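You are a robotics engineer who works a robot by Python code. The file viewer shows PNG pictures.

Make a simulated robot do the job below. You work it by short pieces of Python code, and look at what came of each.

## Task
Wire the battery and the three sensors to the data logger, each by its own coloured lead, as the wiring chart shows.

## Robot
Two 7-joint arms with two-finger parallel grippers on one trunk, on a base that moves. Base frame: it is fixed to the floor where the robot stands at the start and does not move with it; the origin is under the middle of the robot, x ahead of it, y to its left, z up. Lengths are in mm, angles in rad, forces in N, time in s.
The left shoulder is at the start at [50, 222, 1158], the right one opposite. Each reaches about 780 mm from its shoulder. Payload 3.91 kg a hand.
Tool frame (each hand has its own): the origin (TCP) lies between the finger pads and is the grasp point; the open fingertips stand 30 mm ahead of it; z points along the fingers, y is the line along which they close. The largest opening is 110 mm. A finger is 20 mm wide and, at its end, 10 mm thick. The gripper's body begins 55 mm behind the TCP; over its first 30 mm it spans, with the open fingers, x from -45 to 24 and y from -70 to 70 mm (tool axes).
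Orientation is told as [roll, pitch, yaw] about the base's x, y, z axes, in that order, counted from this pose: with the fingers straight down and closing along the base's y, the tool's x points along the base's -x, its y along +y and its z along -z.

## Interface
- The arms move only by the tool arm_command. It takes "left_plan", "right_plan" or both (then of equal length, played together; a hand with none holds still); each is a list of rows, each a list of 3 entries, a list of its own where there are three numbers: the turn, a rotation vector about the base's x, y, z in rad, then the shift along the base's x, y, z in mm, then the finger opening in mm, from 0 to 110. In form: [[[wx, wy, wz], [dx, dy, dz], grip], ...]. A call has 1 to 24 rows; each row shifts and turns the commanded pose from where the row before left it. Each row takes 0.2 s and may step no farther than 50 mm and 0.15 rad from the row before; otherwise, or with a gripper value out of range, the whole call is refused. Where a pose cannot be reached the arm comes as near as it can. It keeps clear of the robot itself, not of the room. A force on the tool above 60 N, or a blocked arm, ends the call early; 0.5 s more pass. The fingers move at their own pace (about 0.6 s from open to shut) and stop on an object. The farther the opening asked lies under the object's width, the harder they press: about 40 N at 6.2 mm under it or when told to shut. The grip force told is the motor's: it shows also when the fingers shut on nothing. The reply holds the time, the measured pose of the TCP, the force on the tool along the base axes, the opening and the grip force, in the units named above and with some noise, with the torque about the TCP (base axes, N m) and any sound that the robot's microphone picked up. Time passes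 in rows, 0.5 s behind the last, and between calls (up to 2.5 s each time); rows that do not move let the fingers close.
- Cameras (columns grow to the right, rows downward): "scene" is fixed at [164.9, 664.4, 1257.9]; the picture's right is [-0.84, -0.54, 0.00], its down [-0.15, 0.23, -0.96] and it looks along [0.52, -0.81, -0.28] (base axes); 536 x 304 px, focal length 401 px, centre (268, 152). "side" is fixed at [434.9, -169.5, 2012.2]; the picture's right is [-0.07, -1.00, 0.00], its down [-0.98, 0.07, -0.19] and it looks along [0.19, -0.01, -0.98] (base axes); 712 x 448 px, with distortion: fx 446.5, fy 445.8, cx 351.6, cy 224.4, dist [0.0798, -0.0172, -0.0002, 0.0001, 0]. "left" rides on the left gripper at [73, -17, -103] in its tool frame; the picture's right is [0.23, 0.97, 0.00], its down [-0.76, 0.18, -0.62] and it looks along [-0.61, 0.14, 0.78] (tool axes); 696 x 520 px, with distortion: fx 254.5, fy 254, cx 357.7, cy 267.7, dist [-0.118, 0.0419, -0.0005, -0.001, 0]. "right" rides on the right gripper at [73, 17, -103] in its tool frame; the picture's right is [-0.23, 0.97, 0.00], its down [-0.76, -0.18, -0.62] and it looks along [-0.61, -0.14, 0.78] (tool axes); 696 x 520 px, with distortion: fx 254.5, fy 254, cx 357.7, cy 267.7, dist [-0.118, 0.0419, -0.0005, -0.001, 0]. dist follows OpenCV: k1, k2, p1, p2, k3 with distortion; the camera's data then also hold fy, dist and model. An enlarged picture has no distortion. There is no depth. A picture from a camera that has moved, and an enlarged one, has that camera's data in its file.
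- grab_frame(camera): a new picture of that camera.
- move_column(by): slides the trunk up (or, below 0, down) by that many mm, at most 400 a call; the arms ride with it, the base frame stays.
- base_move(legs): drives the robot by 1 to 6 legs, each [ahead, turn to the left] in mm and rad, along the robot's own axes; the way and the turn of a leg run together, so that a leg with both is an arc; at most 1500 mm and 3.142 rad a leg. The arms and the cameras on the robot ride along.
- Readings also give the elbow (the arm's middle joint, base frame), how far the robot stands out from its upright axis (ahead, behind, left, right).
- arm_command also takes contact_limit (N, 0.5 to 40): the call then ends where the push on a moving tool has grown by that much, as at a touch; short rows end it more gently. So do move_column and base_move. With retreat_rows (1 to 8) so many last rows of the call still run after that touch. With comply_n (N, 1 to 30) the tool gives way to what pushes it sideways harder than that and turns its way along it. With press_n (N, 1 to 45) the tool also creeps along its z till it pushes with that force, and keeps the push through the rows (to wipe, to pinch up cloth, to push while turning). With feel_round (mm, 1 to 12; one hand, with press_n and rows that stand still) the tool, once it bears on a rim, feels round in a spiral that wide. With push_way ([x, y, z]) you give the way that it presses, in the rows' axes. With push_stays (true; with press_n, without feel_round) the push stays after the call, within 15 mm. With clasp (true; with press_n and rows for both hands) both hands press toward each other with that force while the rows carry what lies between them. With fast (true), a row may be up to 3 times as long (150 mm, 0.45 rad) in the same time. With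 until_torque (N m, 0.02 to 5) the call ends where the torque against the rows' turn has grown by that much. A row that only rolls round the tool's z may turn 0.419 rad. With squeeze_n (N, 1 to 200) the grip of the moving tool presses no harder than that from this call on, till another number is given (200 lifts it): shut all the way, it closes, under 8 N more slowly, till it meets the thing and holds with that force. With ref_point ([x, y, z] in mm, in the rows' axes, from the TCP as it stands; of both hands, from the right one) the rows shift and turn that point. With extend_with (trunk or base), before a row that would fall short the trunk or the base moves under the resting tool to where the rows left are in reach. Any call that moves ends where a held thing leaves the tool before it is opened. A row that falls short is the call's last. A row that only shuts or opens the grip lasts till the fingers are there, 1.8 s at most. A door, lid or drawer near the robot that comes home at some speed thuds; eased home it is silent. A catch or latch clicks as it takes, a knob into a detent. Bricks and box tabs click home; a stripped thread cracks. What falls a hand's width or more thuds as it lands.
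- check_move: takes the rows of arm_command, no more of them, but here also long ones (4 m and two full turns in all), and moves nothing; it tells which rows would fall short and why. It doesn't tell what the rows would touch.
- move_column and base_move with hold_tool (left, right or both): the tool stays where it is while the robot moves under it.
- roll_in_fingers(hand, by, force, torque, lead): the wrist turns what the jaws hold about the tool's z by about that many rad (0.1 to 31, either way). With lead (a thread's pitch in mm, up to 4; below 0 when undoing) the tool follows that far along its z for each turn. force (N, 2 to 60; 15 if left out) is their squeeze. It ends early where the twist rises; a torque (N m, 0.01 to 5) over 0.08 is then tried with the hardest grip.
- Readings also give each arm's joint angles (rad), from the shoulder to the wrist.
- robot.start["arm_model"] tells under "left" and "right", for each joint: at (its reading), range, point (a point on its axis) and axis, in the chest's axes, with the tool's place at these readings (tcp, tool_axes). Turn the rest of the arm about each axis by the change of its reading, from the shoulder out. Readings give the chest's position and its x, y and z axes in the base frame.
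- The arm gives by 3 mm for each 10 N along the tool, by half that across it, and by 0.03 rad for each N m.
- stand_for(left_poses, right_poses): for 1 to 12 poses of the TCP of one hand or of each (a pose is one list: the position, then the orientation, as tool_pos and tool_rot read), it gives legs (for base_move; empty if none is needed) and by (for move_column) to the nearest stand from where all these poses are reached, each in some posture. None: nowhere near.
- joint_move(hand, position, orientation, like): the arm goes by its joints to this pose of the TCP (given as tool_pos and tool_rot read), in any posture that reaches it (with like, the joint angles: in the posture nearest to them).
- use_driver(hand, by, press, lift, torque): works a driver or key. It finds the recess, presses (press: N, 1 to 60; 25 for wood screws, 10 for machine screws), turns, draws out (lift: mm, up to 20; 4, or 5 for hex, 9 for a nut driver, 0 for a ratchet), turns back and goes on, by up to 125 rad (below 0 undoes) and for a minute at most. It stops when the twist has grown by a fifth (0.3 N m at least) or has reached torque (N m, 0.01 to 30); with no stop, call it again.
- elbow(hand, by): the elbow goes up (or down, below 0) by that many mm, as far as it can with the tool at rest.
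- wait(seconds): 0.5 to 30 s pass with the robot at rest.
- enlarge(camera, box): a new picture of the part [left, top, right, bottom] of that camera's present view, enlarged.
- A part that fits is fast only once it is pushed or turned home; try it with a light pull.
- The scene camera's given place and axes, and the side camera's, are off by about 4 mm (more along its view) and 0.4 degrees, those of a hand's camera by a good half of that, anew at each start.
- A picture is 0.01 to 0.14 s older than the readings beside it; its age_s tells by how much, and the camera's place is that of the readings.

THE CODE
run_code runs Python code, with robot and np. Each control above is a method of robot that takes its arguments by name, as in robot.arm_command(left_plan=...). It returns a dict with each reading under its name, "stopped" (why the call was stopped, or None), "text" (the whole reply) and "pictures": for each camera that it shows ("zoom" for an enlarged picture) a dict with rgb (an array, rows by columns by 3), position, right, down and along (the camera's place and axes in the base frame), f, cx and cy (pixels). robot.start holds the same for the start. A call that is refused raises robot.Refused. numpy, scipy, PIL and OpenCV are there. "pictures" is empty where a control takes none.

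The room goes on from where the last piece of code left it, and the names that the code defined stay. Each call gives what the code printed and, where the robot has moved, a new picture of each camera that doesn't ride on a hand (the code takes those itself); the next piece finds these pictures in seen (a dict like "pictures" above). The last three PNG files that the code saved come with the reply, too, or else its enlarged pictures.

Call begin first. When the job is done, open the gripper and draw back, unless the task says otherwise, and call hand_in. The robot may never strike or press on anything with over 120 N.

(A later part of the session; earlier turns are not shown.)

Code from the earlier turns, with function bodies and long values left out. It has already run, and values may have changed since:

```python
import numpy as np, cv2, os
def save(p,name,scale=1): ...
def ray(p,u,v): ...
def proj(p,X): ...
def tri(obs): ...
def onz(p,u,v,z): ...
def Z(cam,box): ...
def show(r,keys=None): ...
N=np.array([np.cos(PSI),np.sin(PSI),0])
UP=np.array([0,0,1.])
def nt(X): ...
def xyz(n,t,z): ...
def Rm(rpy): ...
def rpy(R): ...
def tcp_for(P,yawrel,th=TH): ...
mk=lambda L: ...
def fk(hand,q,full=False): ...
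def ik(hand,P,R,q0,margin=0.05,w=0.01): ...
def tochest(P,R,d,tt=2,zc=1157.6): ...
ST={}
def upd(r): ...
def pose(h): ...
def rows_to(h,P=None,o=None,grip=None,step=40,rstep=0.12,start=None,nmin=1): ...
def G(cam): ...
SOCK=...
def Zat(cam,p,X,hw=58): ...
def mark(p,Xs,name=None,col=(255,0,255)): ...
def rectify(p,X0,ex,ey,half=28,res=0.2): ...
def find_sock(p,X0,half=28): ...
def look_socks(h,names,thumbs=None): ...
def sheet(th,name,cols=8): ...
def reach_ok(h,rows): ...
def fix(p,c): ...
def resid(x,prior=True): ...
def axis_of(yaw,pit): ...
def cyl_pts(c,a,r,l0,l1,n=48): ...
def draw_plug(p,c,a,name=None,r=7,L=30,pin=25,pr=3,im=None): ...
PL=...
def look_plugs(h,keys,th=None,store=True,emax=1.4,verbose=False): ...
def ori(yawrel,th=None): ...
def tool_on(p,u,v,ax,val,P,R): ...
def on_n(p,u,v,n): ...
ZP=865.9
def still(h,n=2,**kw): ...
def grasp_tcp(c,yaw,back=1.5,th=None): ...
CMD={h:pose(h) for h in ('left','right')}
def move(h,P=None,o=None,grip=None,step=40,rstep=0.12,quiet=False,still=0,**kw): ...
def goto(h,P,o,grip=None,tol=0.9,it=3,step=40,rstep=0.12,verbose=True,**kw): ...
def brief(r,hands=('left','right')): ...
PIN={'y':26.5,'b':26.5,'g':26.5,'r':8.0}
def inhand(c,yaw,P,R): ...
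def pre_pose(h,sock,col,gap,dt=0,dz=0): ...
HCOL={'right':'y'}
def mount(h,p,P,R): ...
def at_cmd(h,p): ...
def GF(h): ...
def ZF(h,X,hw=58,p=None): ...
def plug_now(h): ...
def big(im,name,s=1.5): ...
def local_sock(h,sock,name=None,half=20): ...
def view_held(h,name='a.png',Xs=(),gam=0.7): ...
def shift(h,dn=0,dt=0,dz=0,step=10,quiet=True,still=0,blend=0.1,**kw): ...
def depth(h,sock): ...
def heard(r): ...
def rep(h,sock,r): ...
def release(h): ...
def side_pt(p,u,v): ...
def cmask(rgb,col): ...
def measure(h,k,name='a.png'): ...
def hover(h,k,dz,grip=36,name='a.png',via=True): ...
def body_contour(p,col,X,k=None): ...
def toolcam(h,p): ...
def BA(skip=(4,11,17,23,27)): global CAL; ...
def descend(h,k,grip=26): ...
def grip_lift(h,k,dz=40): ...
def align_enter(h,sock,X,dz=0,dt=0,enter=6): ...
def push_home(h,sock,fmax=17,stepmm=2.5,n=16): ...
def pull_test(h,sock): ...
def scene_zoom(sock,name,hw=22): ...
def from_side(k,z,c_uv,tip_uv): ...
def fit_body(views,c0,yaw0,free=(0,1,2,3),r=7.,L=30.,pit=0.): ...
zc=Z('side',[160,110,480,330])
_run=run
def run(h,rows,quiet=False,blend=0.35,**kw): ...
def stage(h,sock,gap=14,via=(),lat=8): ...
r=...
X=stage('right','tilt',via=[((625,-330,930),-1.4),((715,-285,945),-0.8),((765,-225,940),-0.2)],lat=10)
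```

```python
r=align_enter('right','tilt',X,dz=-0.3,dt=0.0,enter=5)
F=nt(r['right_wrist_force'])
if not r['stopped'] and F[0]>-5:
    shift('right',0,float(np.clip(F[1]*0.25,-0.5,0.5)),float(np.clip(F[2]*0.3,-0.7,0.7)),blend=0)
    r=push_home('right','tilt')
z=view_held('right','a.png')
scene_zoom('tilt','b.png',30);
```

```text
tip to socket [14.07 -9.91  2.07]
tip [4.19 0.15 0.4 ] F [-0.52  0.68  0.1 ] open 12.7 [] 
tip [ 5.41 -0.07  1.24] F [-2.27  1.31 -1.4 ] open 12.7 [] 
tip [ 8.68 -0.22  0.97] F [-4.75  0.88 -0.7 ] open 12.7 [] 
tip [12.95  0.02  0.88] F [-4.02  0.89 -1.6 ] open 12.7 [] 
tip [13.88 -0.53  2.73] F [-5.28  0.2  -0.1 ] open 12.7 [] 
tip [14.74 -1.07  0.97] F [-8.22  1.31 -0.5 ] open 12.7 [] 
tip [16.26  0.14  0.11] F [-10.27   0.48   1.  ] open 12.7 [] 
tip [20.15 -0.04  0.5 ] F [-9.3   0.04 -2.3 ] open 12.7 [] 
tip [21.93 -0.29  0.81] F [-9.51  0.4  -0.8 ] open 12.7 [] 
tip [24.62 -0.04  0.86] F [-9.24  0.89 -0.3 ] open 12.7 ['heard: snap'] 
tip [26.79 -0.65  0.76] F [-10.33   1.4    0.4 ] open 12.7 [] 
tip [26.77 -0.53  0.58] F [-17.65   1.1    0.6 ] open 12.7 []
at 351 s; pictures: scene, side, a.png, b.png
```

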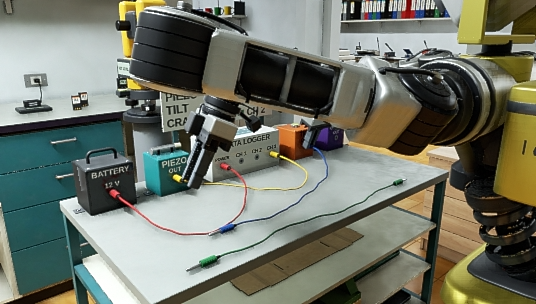

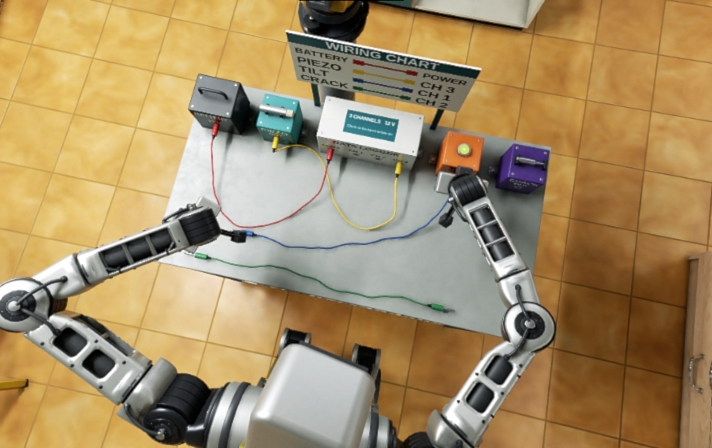

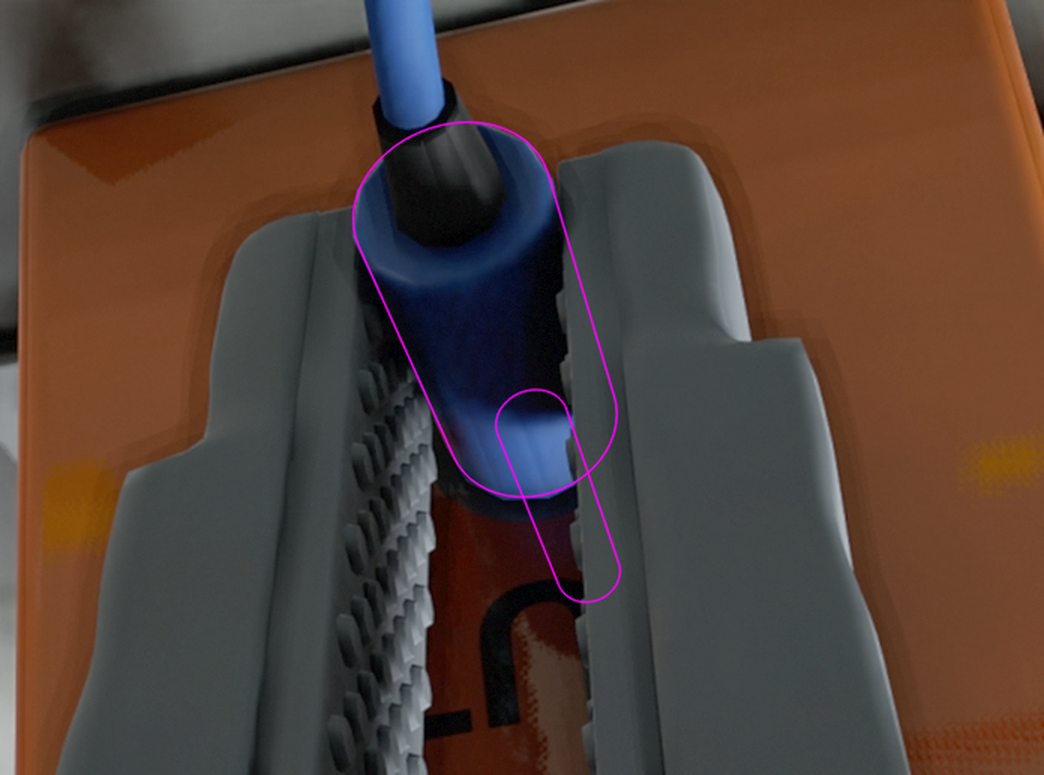

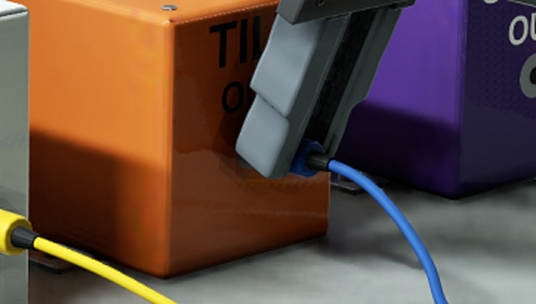

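```python
pull_test('right','tilt');release('right')
z=ZF('right',SOCK['tilt']-N*15,70);save(z,'a.png')
move('right',xyz(600,-380,1030),ori(-1.0),quiet=True)
scene_zoom('tilt','b.png',30)
move('left',xyz(600,380,1000),ori(0.6),quiet=True,still=1)
zc=Z('side',[190,195,310,285]);save(zc,'c.png')
```

```text
pull: tip [26.84 -0.52  0.96] F [ 4.55  2.92 -4.  ] open 12.7 [] 
reseat: tip [26.81 -0.71  0.71] F [-11.08   1.81   0.4 ] open 12.7 [] 
tip [26.85 -0.63  0.68] F [-2.26  1.62 -1.9 ] open 12.7 [] 
 t 361.6 right ntz [ 794.81 -229.82 1001.3 ] rot [-0.002, -0.437, 0.005] F [-0.5   0.27  0.2 ] M [-0.01  0.02 -0.03] open 32.5 gf 0.2
at 365 s; pictures: scene, side, a.png, b.png, c.png
```

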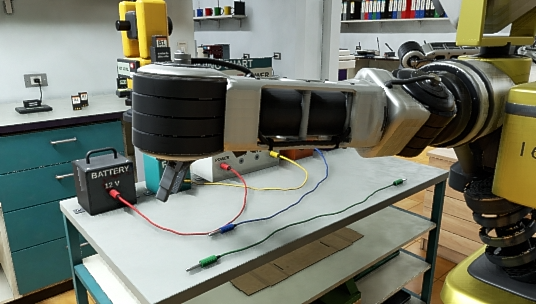

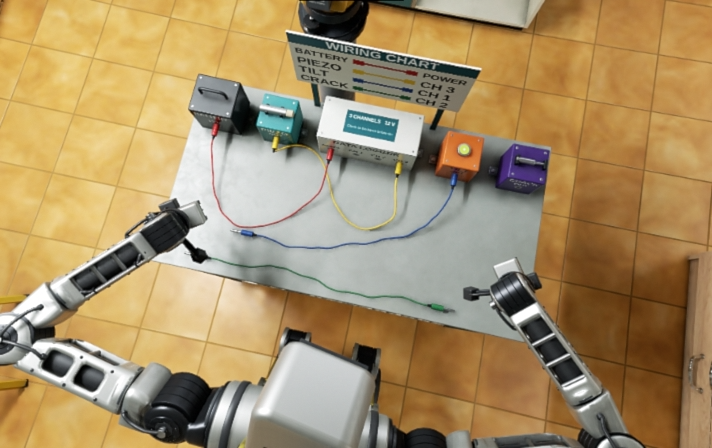

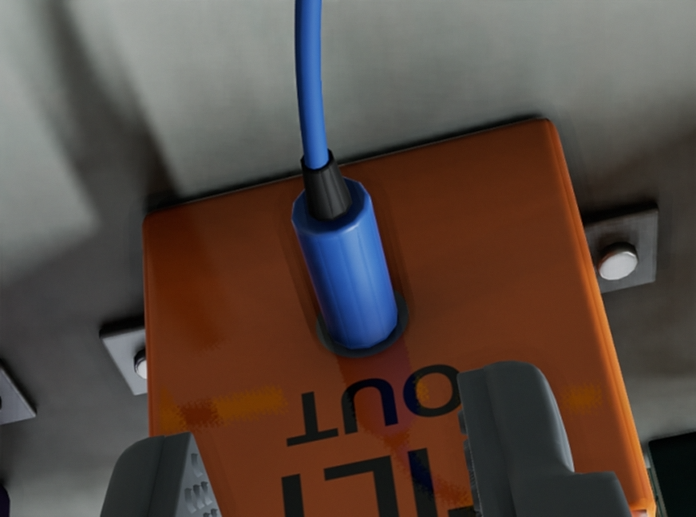

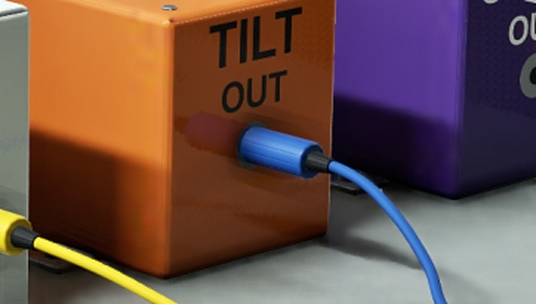

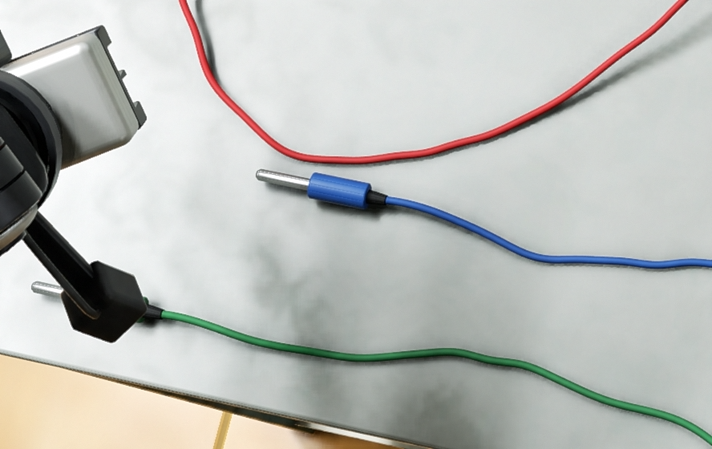

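```python
from_side('bL',zc,(340,191),(257,175))
hover('left','bL',70,name='a.png')
c,yw=PL['bL']
move('left',c+UP*(30+25),ori(yw,0),grip=24,quiet=True,still=2)
move('left',c+UP*(30+12),ori(yw,0),grip=24,still=2)
c,yw,e=measure('left','bL','b.png');PL['bL']=[c,yw];save(G('left'),'l.png')
```

```text
bL [598.54 263.77 865.9 ] 1.5976774580661206
 t 368.4 left ntz [600.15 249.74 960.8 ] rot [-0.001, -0.438, 1.603] F [0.37 0.84 0.  ] M [-0.02 -0.01  0.01] open 35.7 gf 0.0
bL [601.11 265.48 865.9 ] yaw 1.575 rms 0.09 shift [2.58 1.71 0.  ]
 t 370.4 left ntz [599.39 264.86 907.9 ] rot [0.002, 0.004, 1.578] F [-0.22  1.08  0.1 ] M [-0.02 -0.02 -0.01] open 23.5 gf 0.0
bL [602.13 264.49 865.9 ] yaw 1.579 rms 0.1 shift [ 1.02 -0.99  0.  ]
at 370 s; pictures: scene, side, a.png, b.png, l.png
```

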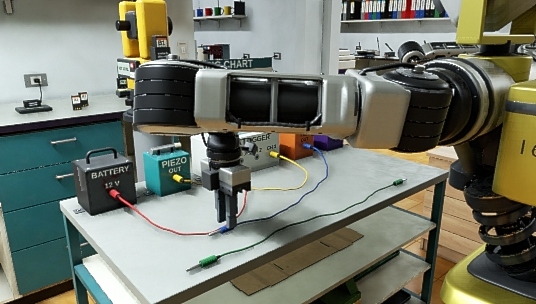

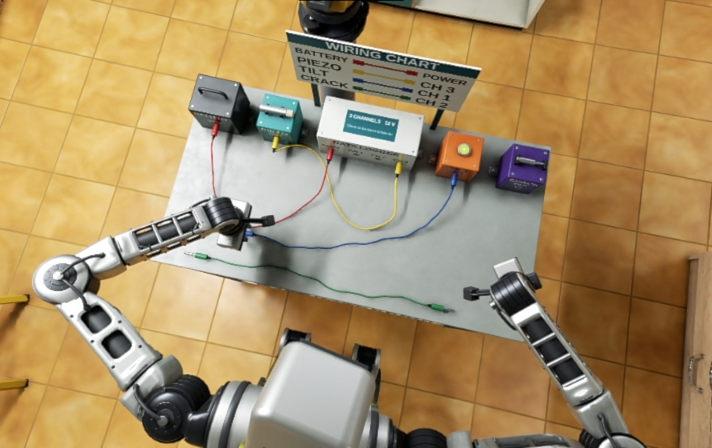

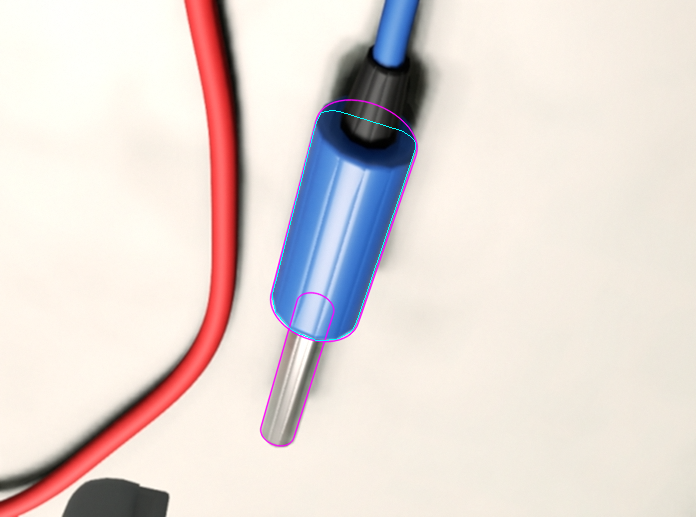

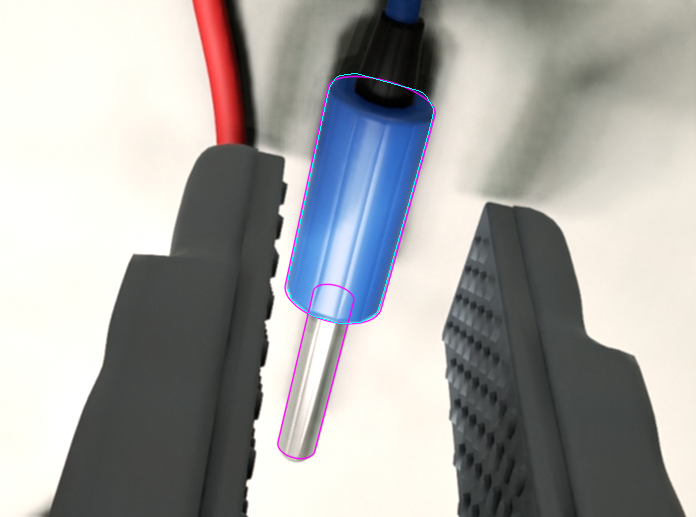

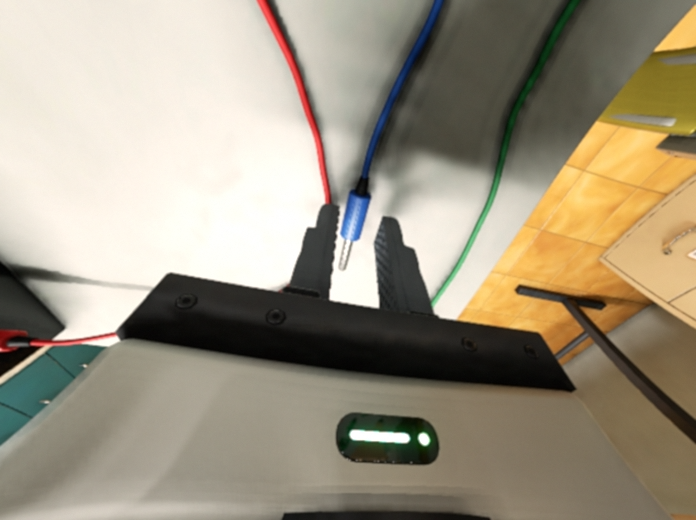

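```python
P=c.copy();P[2]=895.0
r=move('left',P,ori(yw,0),step=1.5,contact_limit=2.5,still=2,blend=0.1)
if not r['stopped']:
    r=shift('left',-32,0,0,step=2,contact_limit=4,still=1,quiet=False)
    r=shift('left',3,0,0,step=3)
    r=shift('left',0,0,30,step=10,still=2,quiet=False)
PL['bL'][0]=c-N*27
c,yw,e=measure('left','bL','b.png');PL['bL']=[c,yw];save(G('left'),'l.png')
```

```text
t 372.8 left ntz [600.37 266.82 895.  ] rot [0.001, 0.002, 1.574] F [0.27 0.5  0.  ] M [ 0.01 -0.01  0.  ] open 23.5 gf 0.0
 t 376.4 left ntz [569.76 265.2  895.7 ] rot [-0.001, 0.002, 1.575] F [ 0.05  0.54 -0.1 ] M [0.02 0.02 0.01] open 23.5 gf 0.0
 t 378.1 left ntz [571.87 265.83 924.8 ] rot [0.002, 0.002, 1.575] F [-0.22  2.13 -0.6 ] M [-0.   -0.05  0.05] open 23.5 gf 0.1
bL [574.18 258.62 865.9 ] yaw 1.752 rms 0.11 shift [-0.95 -5.87  0.  ]
at 378 s; pictures: scene, side, b.png, l.png
```

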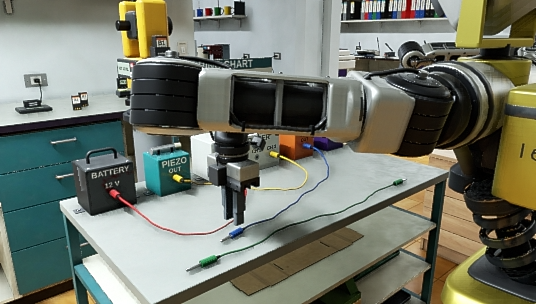

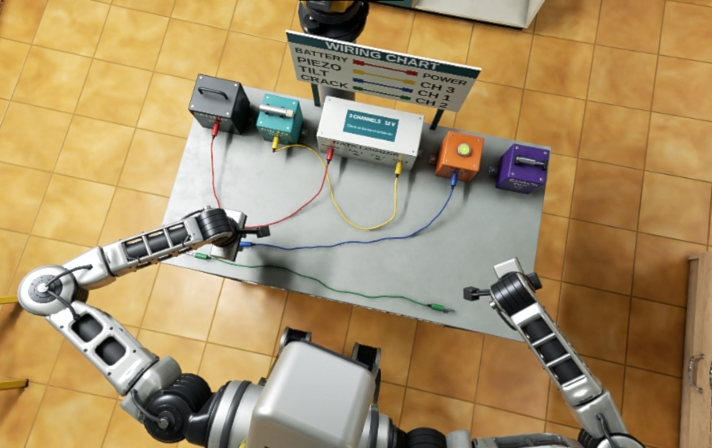

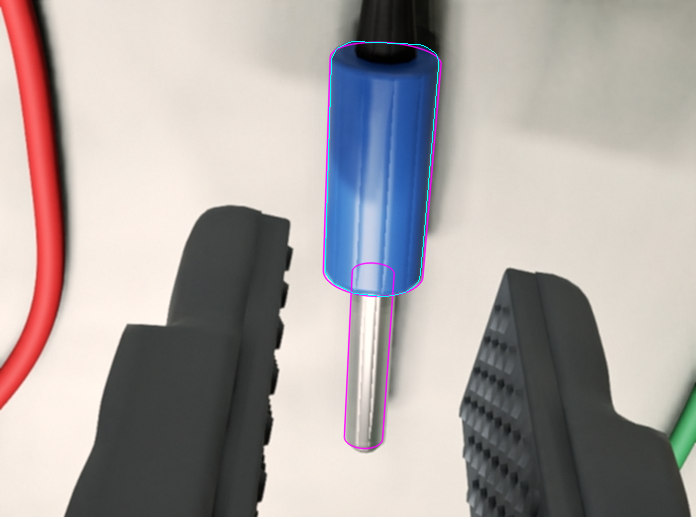

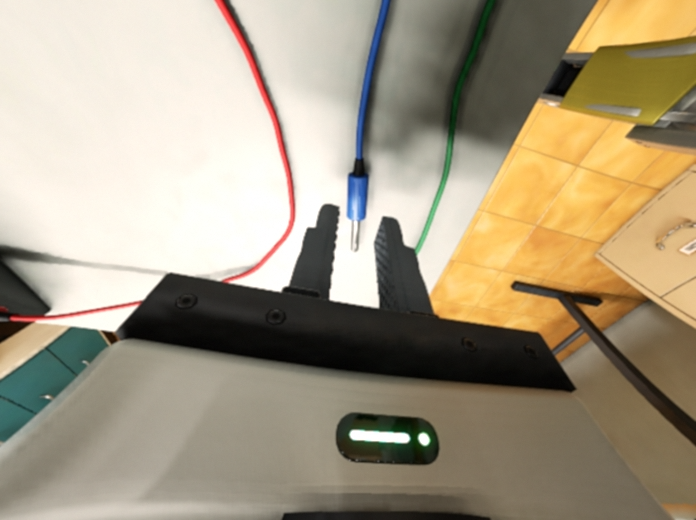

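```python
shift('left',0,0,15,step=15)
hover('left','bL',45,name='c.png');hover('left','bL',26,name='c.png')
r=descend('left','bL',grip=26)
if not r['stopped'] and nt(r['left_wrist_force'])[2]<1: r=shift('left',0,0,-0.6,step=0.3,contact_limit=2.5,still=2,quiet=False)
grip_lift('left','bL',dz=60)
X=stage('left','ch1',via=[((690,180,980),1.1),((755,45,965),0.2)],lat=9)
```

```text
t 380.6 left ntz [576.82 245.39 936.2 ] rot [-0.001, -0.442, 1.75] F [ 0.27 -0.55 -0.1 ] M [ 0.02 -0.03  0.01] open 35.4 gf 0.1
bL [573.94 260.41 865.9 ] yaw 1.752 rms 0.15 shift [-0.24  1.79  0.  ]
 t 382.2 left ntz [577.04 247.44 918.1 ] rot [0.001, -0.43, 1.749] F [ 0.52  0.36 -0.3 ] M [-0.03  0.01  0.01] open 35.4 gf 0.0
bL [573.23 260.17 865.9 ] yaw 1.755 rms 0.22 shift [-0.7  -0.24  0.  ]
 t 385.1 left ntz [576.5  246.44 891.5 ] rot [-0.005, -0.435, 1.763] F [-0.34 -0.62  1.6 ] M [0.03 0.02 0.02] open 25.4 gf 0.0
bL [574.43 260.2  865.9 ] yaw 1.751 rms 0.32 shift [1.19 0.03 0.  ]
plug in tool [-1.25 -1.1  28.63] yaw diff -0.004194658442218557
 t 386.1 left ntz [576.54 246.66 891.5 ] rot [0.003, -0.431, 1.76] F [0.19 0.06 0.3 ] M [-0.01 -0.01  0.  ] open 12.4 gf 40.2
 t 387.8 left ntz [574.75 247.07 951.1 ] rot [0.008, -0.437, 1.758] F [-0.39 -0.43  0.1 ] M [ 0.01 -0.01  0.  ] open 12.4 gf 39.8
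(array([-1.25,  0.  , 28.63]), array([-0.91,  0.  ,  0.42]))
 t 395.3 left ntz [788.35  24.03 928.6 ] rot [0.003, -0.433, 0.004] F [-0.13 -0.25 -0.8 ] M [-0.02 -0.02 -0.03] open 12.4 gf 39.8
ch1 seen at [858.03  31.68 903.42] vs map [ 0.   -1.25  0.59] score 0.34 dia 7.58
at 395 s; pictures: scene, side, c.png, b.png, a.png
```

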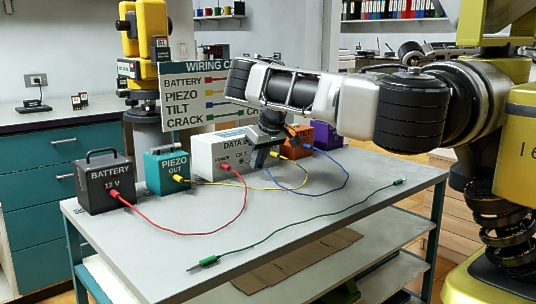

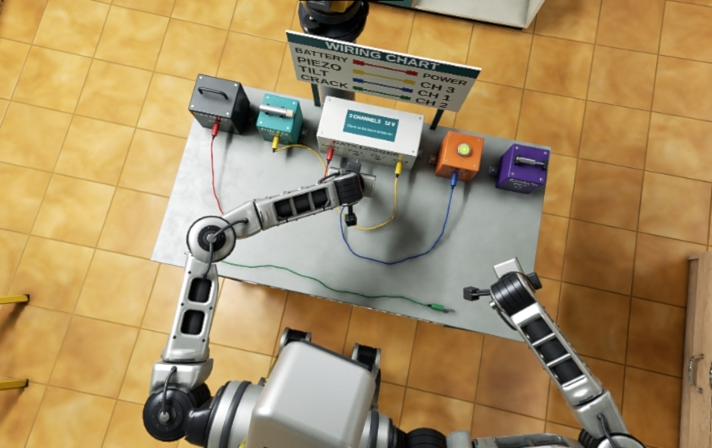

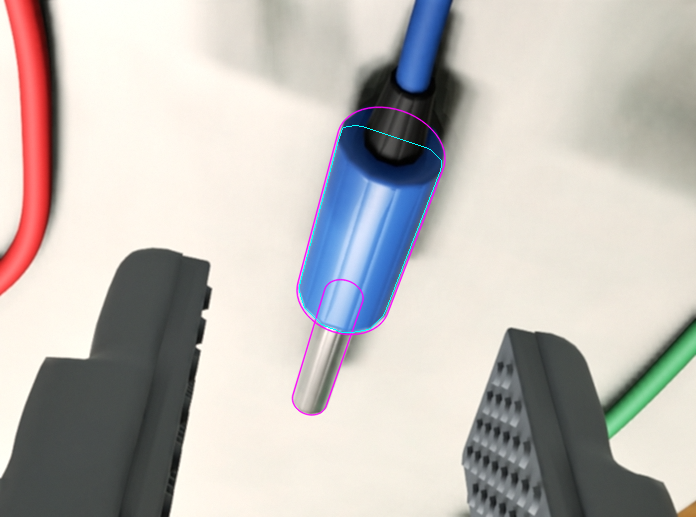

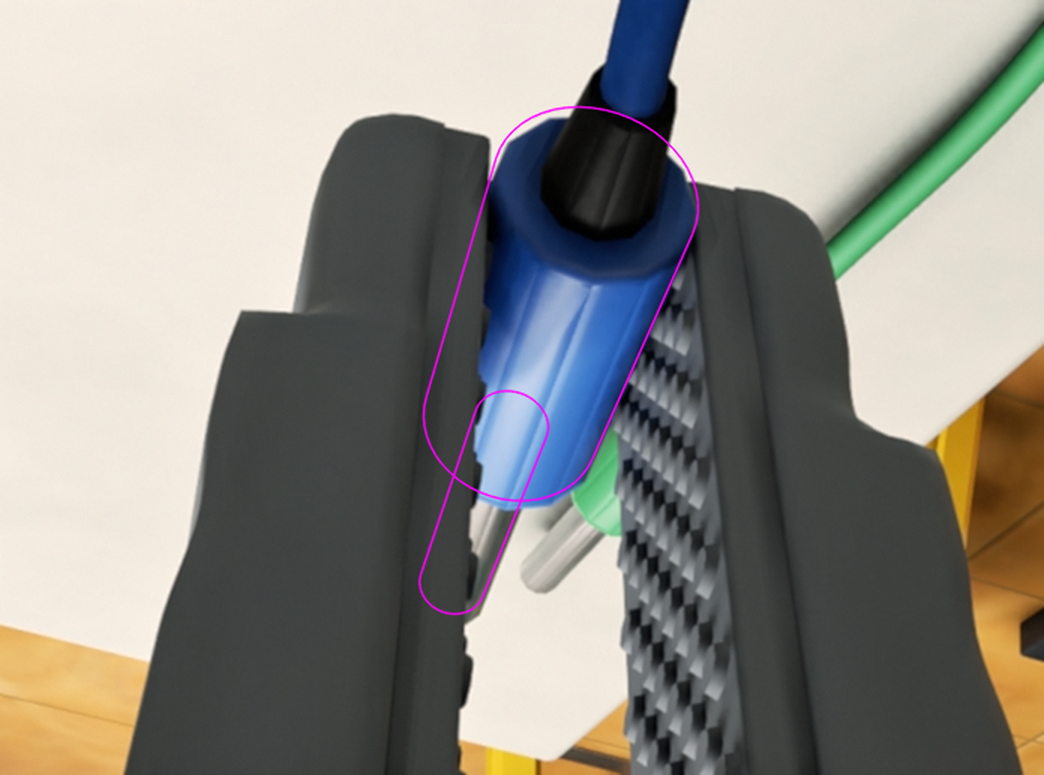

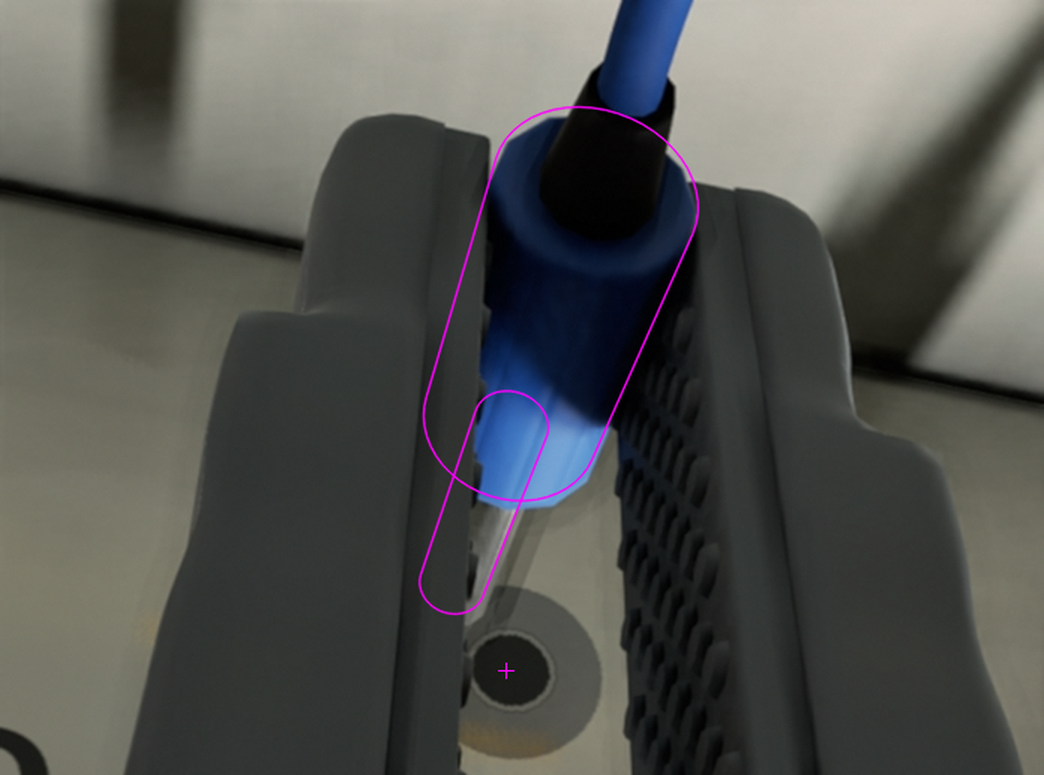

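```python
def plug_in(h,sock,X,dz,dt):
    r=align_enter(h,sock,X,dz=dz,dt=dt,enter=5)
    F=nt(r[h+'_wrist_force'])
    if not r['stopped'] and F[0]>-5:
        shift(h,0,float(np.clip(F[1]*0.25,-0.5,0.5)),float(np.clip(F[2]*0.3,-0.7,0.7)),blend=0)
        r=push_home(h,sock)
    view_held(h,'a.png',gam=1.0 if h=='left' else 0.7);scene_zoom(sock,'b.png',35)
plug_in('left','ch1',X,-0.1,0.6)
```

```text
tip to socket [14.11  7.66  0.55]
 t 398.5 left ntz [806.83  31.32 928.  ] rot [0.005, -0.433, 0.001] F [ 0.13 -0.8   0.1 ] M [-0.02  0.   -0.07] open 12.4 gf 39.9
    ["stopped in row 9 (left hand): the force on the tool changed by as much as was asked; the commanded pose now lies on the row's line, as far along as the tool got"]
tip [ 3.95 -1.31 -0.42] F [ 0.13 -0.8   0.1 ] open 12.4 [] stopped in row 9 (left hand): the force on the tool changed by as much as was asked; the commanded pose now lies on the row's line, as far along as the tool got
at 399 s; pictures: scene, side, a.png, b.png
```

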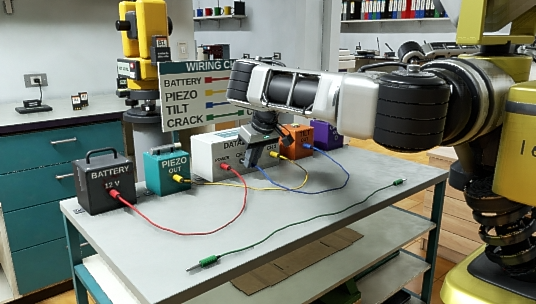

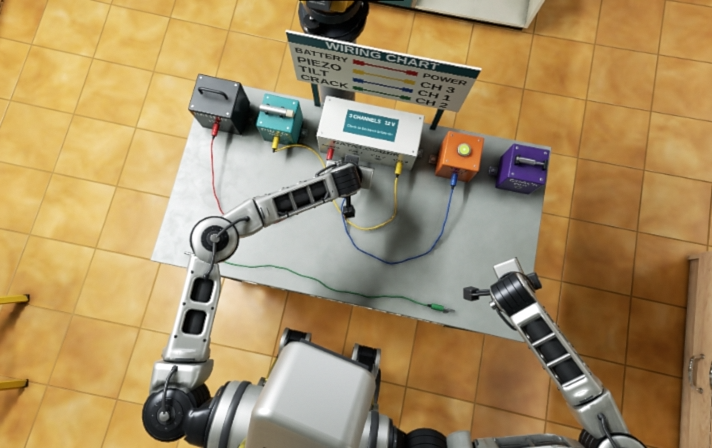

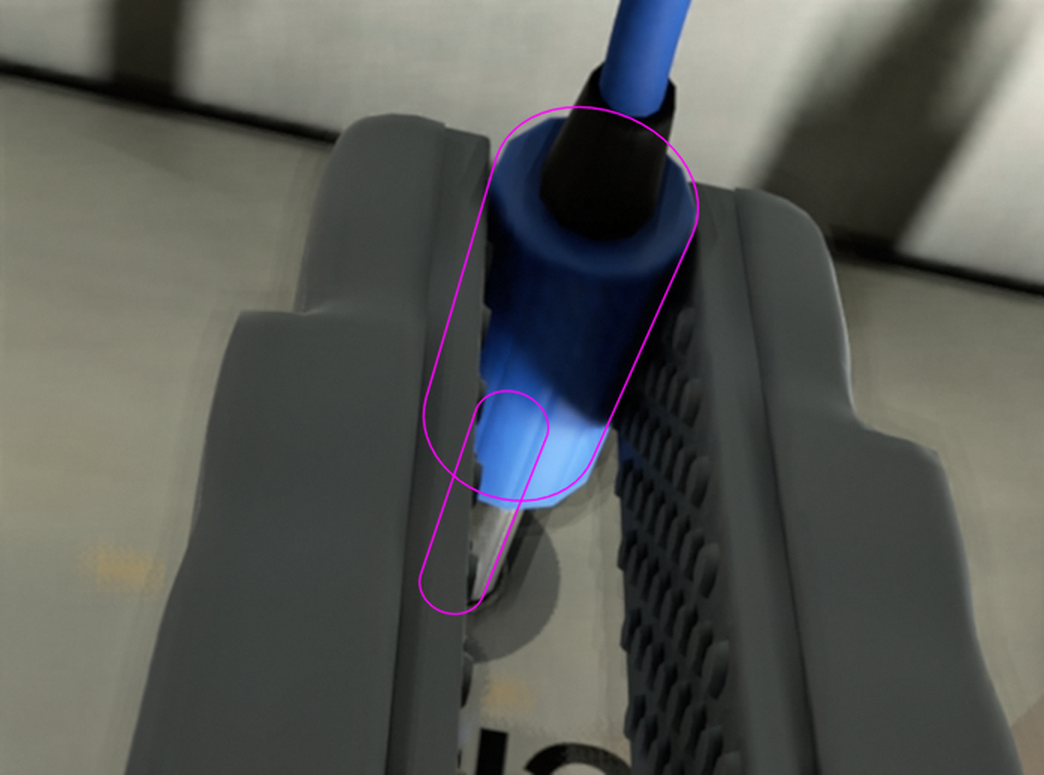

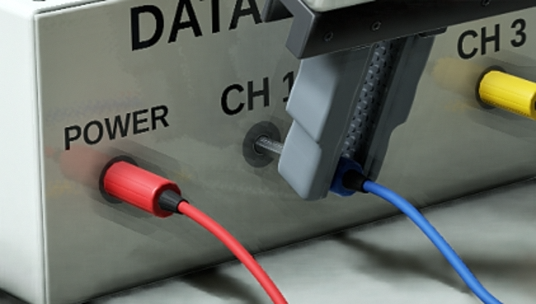

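```python
r=push_home('left','ch1')
view_held('left','a.png',gam=1.0);scene_zoom('ch1','b.png',35);
```

```text
tip [ 6.01 -0.74 -0.97] F [-0.12 -0.66  0.9 ] open 12.4 [] 
tip [ 7.52 -0.72  0.84] F [-3.01  0.98  2.3 ] open 12.4 [] 
tip [10.72  0.4  -0.71] F [-3.27 -0.24  1.3 ] open 12.4 [] 
tip [12.98 -0.59 -0.12] F [-2.8   0.63  1.4 ] open 12.4 [] 
tip [13.84 -0.87 -0.31] F [-5.06  1.2   2.7 ] open 12.4 [] 
tip [14.5  -1.06 -0.19] F [-8.14  1.75  3.2 ] open 12.4 [] 
tip [16.19 -0.55 -0.62] F [-11.45   2.01   3.1 ] open 12.4 [] 
tip [18.45 -0.28 -0.2 ] F [-9.49  1.03  2.  ] open 12.4 [] 
tip [22.59 -0.5  -0.6 ] F [-9.44  1.57  2.4 ] open 12.4 [] 
tip [26.39 -0.21  0.  ] F [-9.36  3.05  2.4 ] open 12.4 [] 
tip [26.26 -0.33 -0.52] F [-13.4   3.3   3.4] open 12.4 ['heard: snap'] 
tip [26.33 -0.21 -0.43] F [-18.8    3.89   4.1 ] open 12.4 []
at 411 s; pictures: scene, side, a.png, b.png
```

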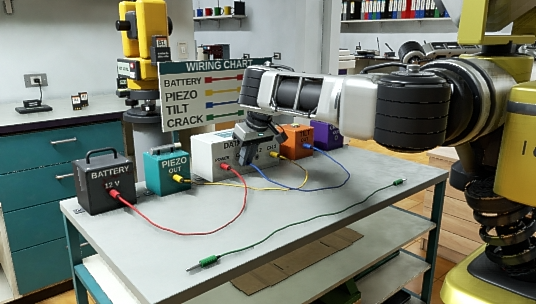

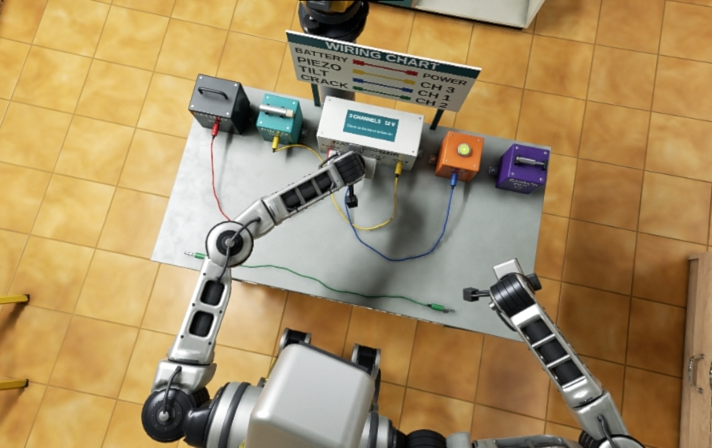

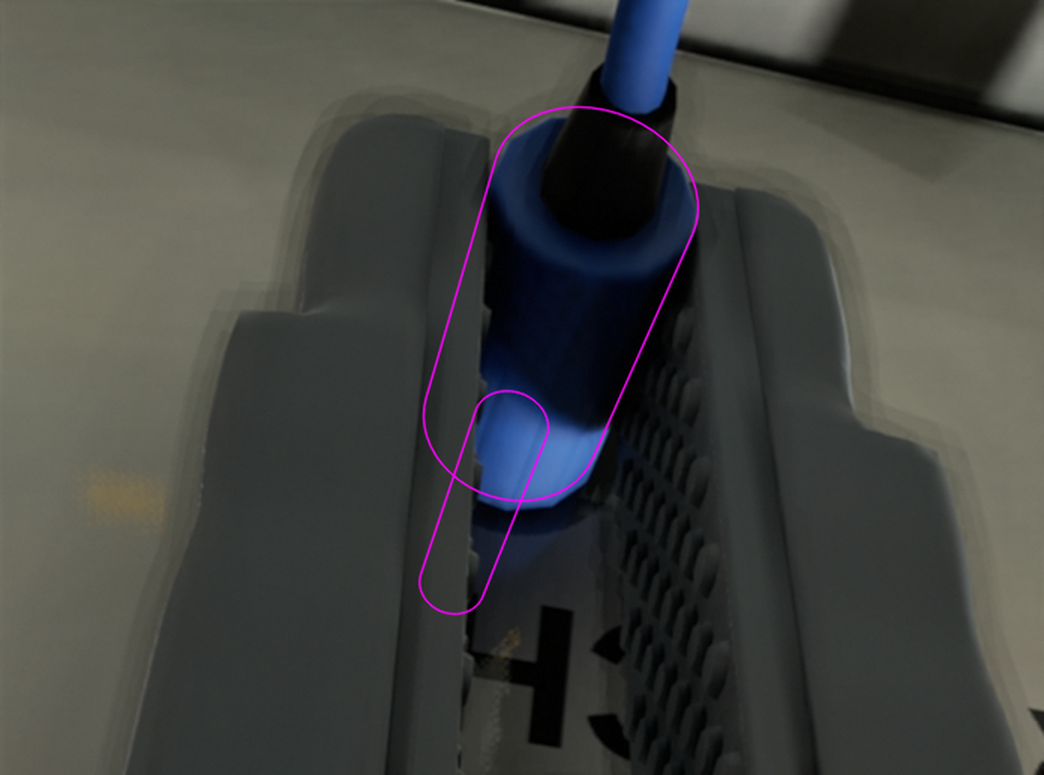

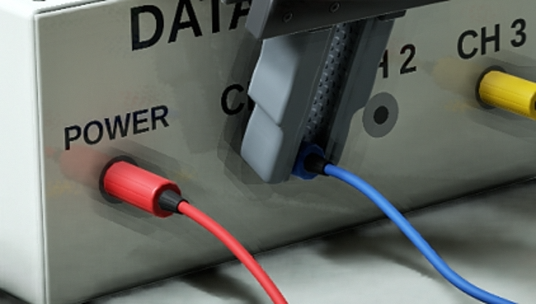

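```python
pull_test('left','ch1');release('left')
z=ZF('left',SOCK['ch1']-N*15,70);save(z,'c.png')
move('left',xyz(620,330,1040),ori(0.8),quiet=True,still=1)
zc=Z('side',[170,130,560,340]);save(zc,'d.png')
PL['gR']=[xyz(521.1,-248.2,ZP),-1.58]
hover('right','gR',70,name=None);hover('right','gR',28,name='b.png')
```

```text
pull: tip [26.22 -0.27 -0.38] F [2.56 0.87 0.3 ] open 12.4 [] 
reseat: tip [26.29 -0.22 -0.52] F [-13.04   3.83   3.7 ] open 12.4 [] 
tip [26.2  -0.24 -0.44] F [-4.59  3.85  1.9 ] open 12.4 [] 
 t 420.9 left ntz [792.88  33.32 997.2 ] rot [0.002, -0.436, -0.003] F [ 0.28 -0.23  0.6 ] M [-0.01 -0.01 -0.03] open 32.1 gf 0.0
 t 425.3 right ntz [ 522.01 -235.05  960.3 ] rot [-0.001, -0.439, -1.576] F [-0.35 -0.21  0.  ] M [-0.    0.04  0.01] open 35.5 gf 0.0
gR [ 519.66 -249.64  865.9 ] yaw -1.568 rms 0.21 shift [-1.44 -1.44  0.  ]
 t 426.7 right ntz [ 521.08 -237.51  919.4 ] rot [0.006, -0.432, -1.571] F [ 0.18 -0.26  0.3 ] M [ 0.    0.02 -0.01] open 35.5 gf 0.1
gR [ 519.61 -250.1   865.9 ] yaw -1.563 rms 0.17 shift [-0.05 -0.45  0.  ]
at 427 s; pictures: scene, side, c.png, d.png, b.png
```

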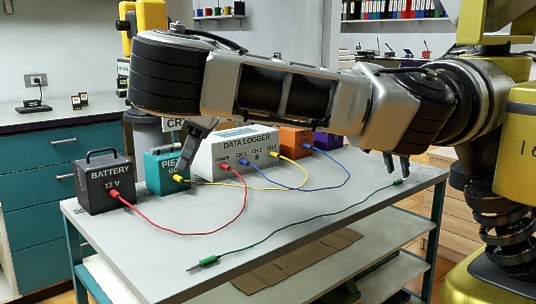

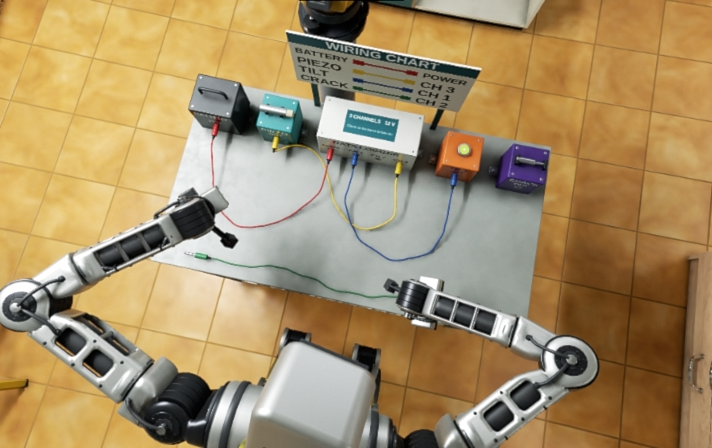

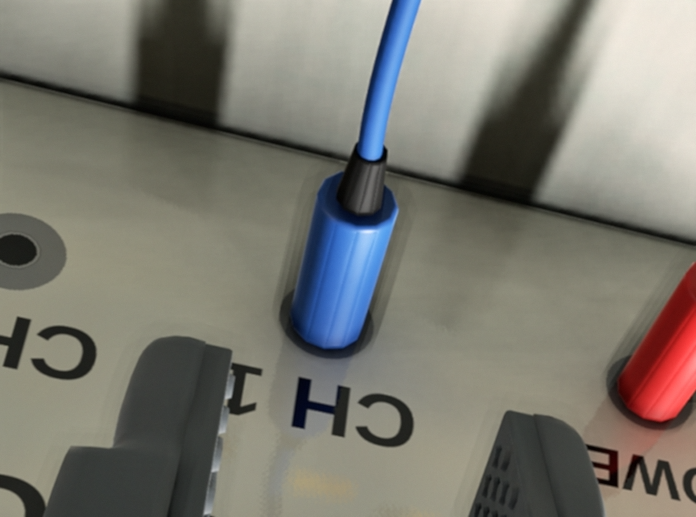

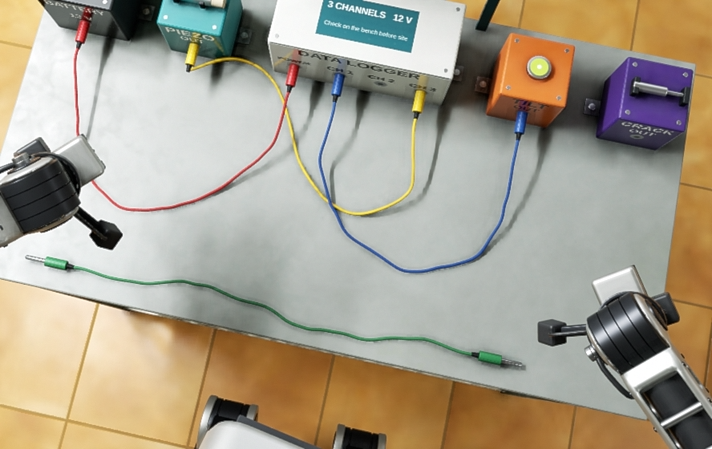

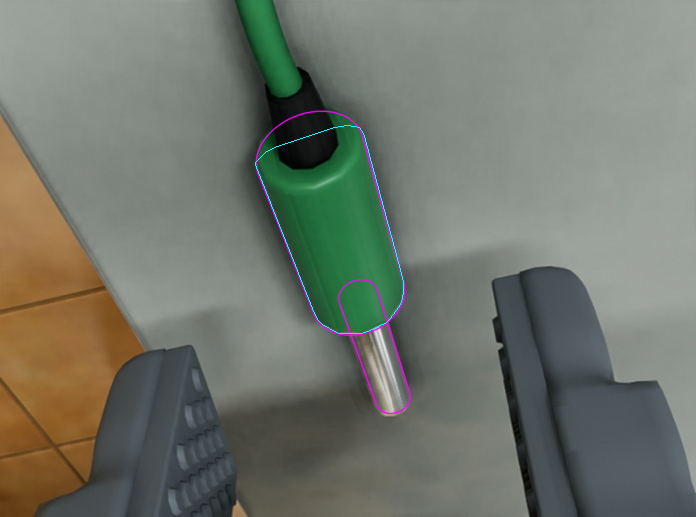

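```python
r=descend('right','gR',grip=28)
if not r['stopped'] and nt(r['right_wrist_force'])[2]<1: r=shift('right',0,0,-0.6,step=0.3,contact_limit=2.5,still=2,quiet=False)
grip_lift('right','gR',dz=35)
X=stage('right','crack',via=[((565,-320,928),-1.4),((620,-450,930),-1.2),((710,-430,940),-0.6),((765,-385,940),-0.15)],lat=10)
```

```text
t 429.6 right ntz [ 520.11 -237.07  892.9 ] rot [-0.001, -0.435, -1.563] F [-0.91 -0.79  1.4 ] M [-0.03  0.02  0.  ] open 28.5 gf 0.0
gR [ 520.42 -249.77  865.9 ] yaw -1.567 rms 0.21 shift [0.82 0.32 0.  ]
plug in tool [-0.98  0.76 28.66] yaw diff -0.004541123424284255
 t 430.6 right ntz [ 520.18 -236.95  892.9 ] rot [-0.001, -0.435, -1.563] F [ 0.42 -0.71  0.2 ] M [ 0.02  0.01 -0.03] open 12.6 gf 39.8
 t 431.9 right ntz [ 519.74 -235.83  927.6 ] rot [-0.001, -0.435, -1.563] F [-0.05 -0.54  0.  ] M [ 0.   -0.01  0.  ] open 12.6 gf 40.4
(array([-0.98,  0.  , 28.66]), array([-0.91,  0.  ,  0.42]))
 t 441.3 right ntz [ 788.43 -378.76  929.  ] rot [0.001, -0.434, 0.001] F [ 0.19  0.06 -0.2 ] M [ 0.    0.   -0.01] open 12.6 gf 40.0
crack seen at [ 858.31 -387.55  903.88] vs map [-0.    0.33  0.99] score 0.77 dia 7.27
at 441 s; pictures: scene, side, b.png, a.png
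```

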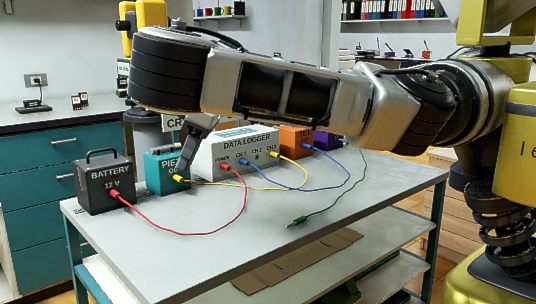

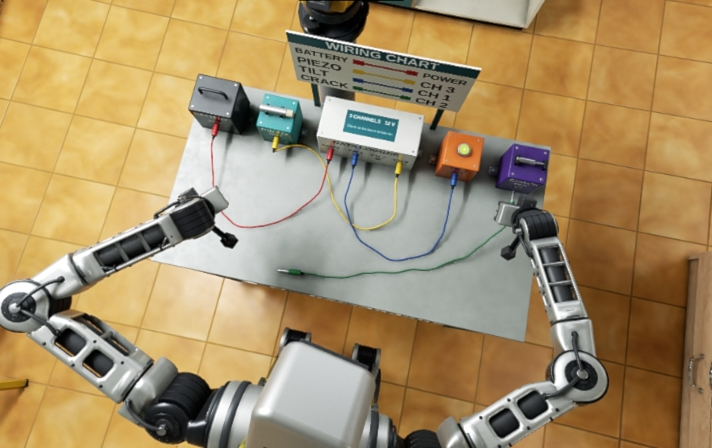

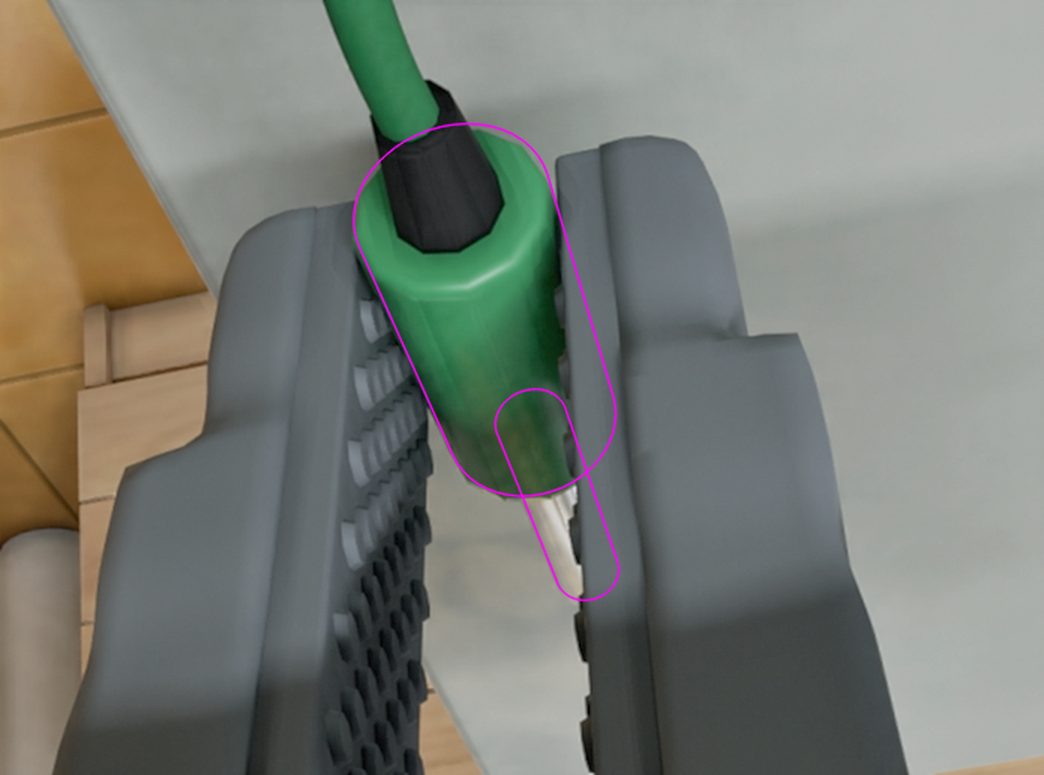

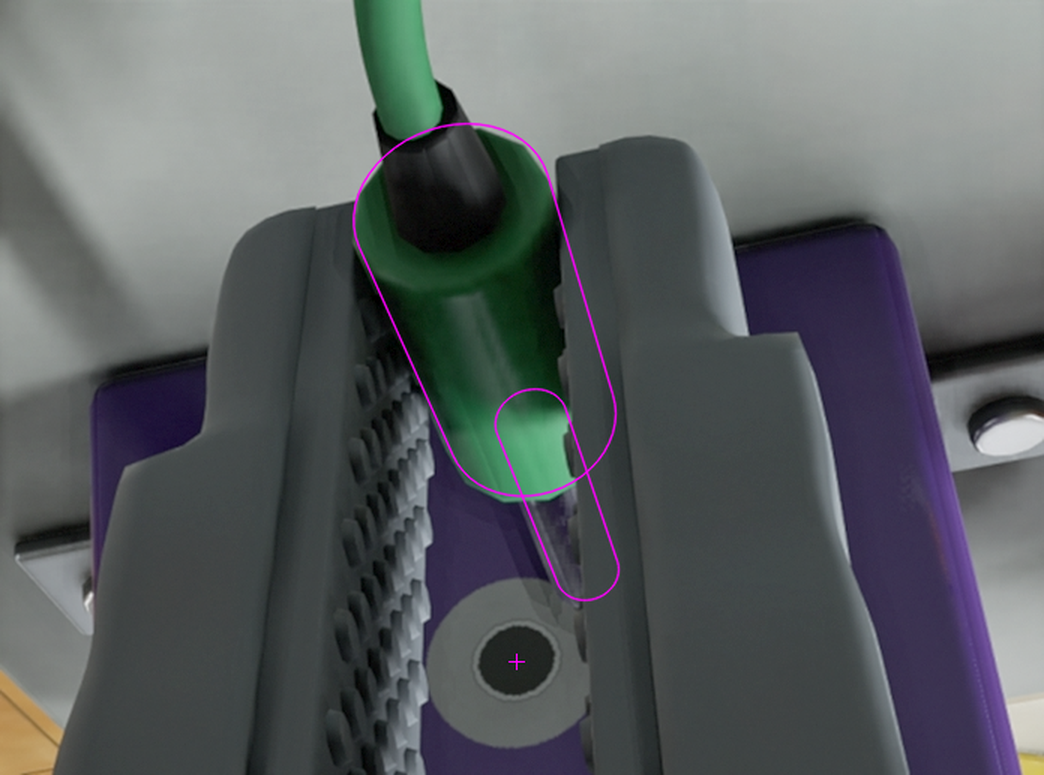

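```python
plug_in('right','crack',X,-0.7,0.1)
```

```text
tip to socket [14.19 -9.52  0.91]
tip [ 5.02 -0.01 -0.17] F [-0.12  1.11  1.1 ] open 12.6 [] 
tip [ 8.21 -0.05  1.48] F [-0.84  1.42  0.  ] open 12.6 [] 
tip [8.56 0.45 1.04] F [-3.54  2.07  2.4 ] open 12.6 [] 
tip [10.34 -0.08  0.42] F [-2.49  1.34  0.1 ] open 12.6 [] 
tip [12.59  0.71  0.77] F [-2.56  1.95  1.2 ] open 12.6 [] 
tip [16.41  0.3   1.16] F [-6.5  1.5  0.7] open 12.6 [] 
tip [16.64  0.67  0.76] F [-10.08   2.31   2.  ] open 12.6 [] 
tip [20.04  0.07  1.31] F [-8.06  2.19  2.  ] open 12.6 [] 
tip [21.65  1.41  1.4 ] F [-8.71  2.62  0.4 ] open 12.6 [] 
tip [22.35  0.52  0.4 ] F [-9.    4.62  1.  ] open 12.6 [] 
tip [26.11  0.45 -0.2 ] F [-10.44   2.1    1.7 ] open 12.6 [] 
tip [26.51  0.73  1.19] F [-12.08   3.07   1.3 ] open 12.6 ['heard: snap'] 
tip [26.53  0.7   1.17] F [-17.36   3.27   2.5 ] open 12.6 []
at 457 s; pictures: scene, side, a.png, b.png
```

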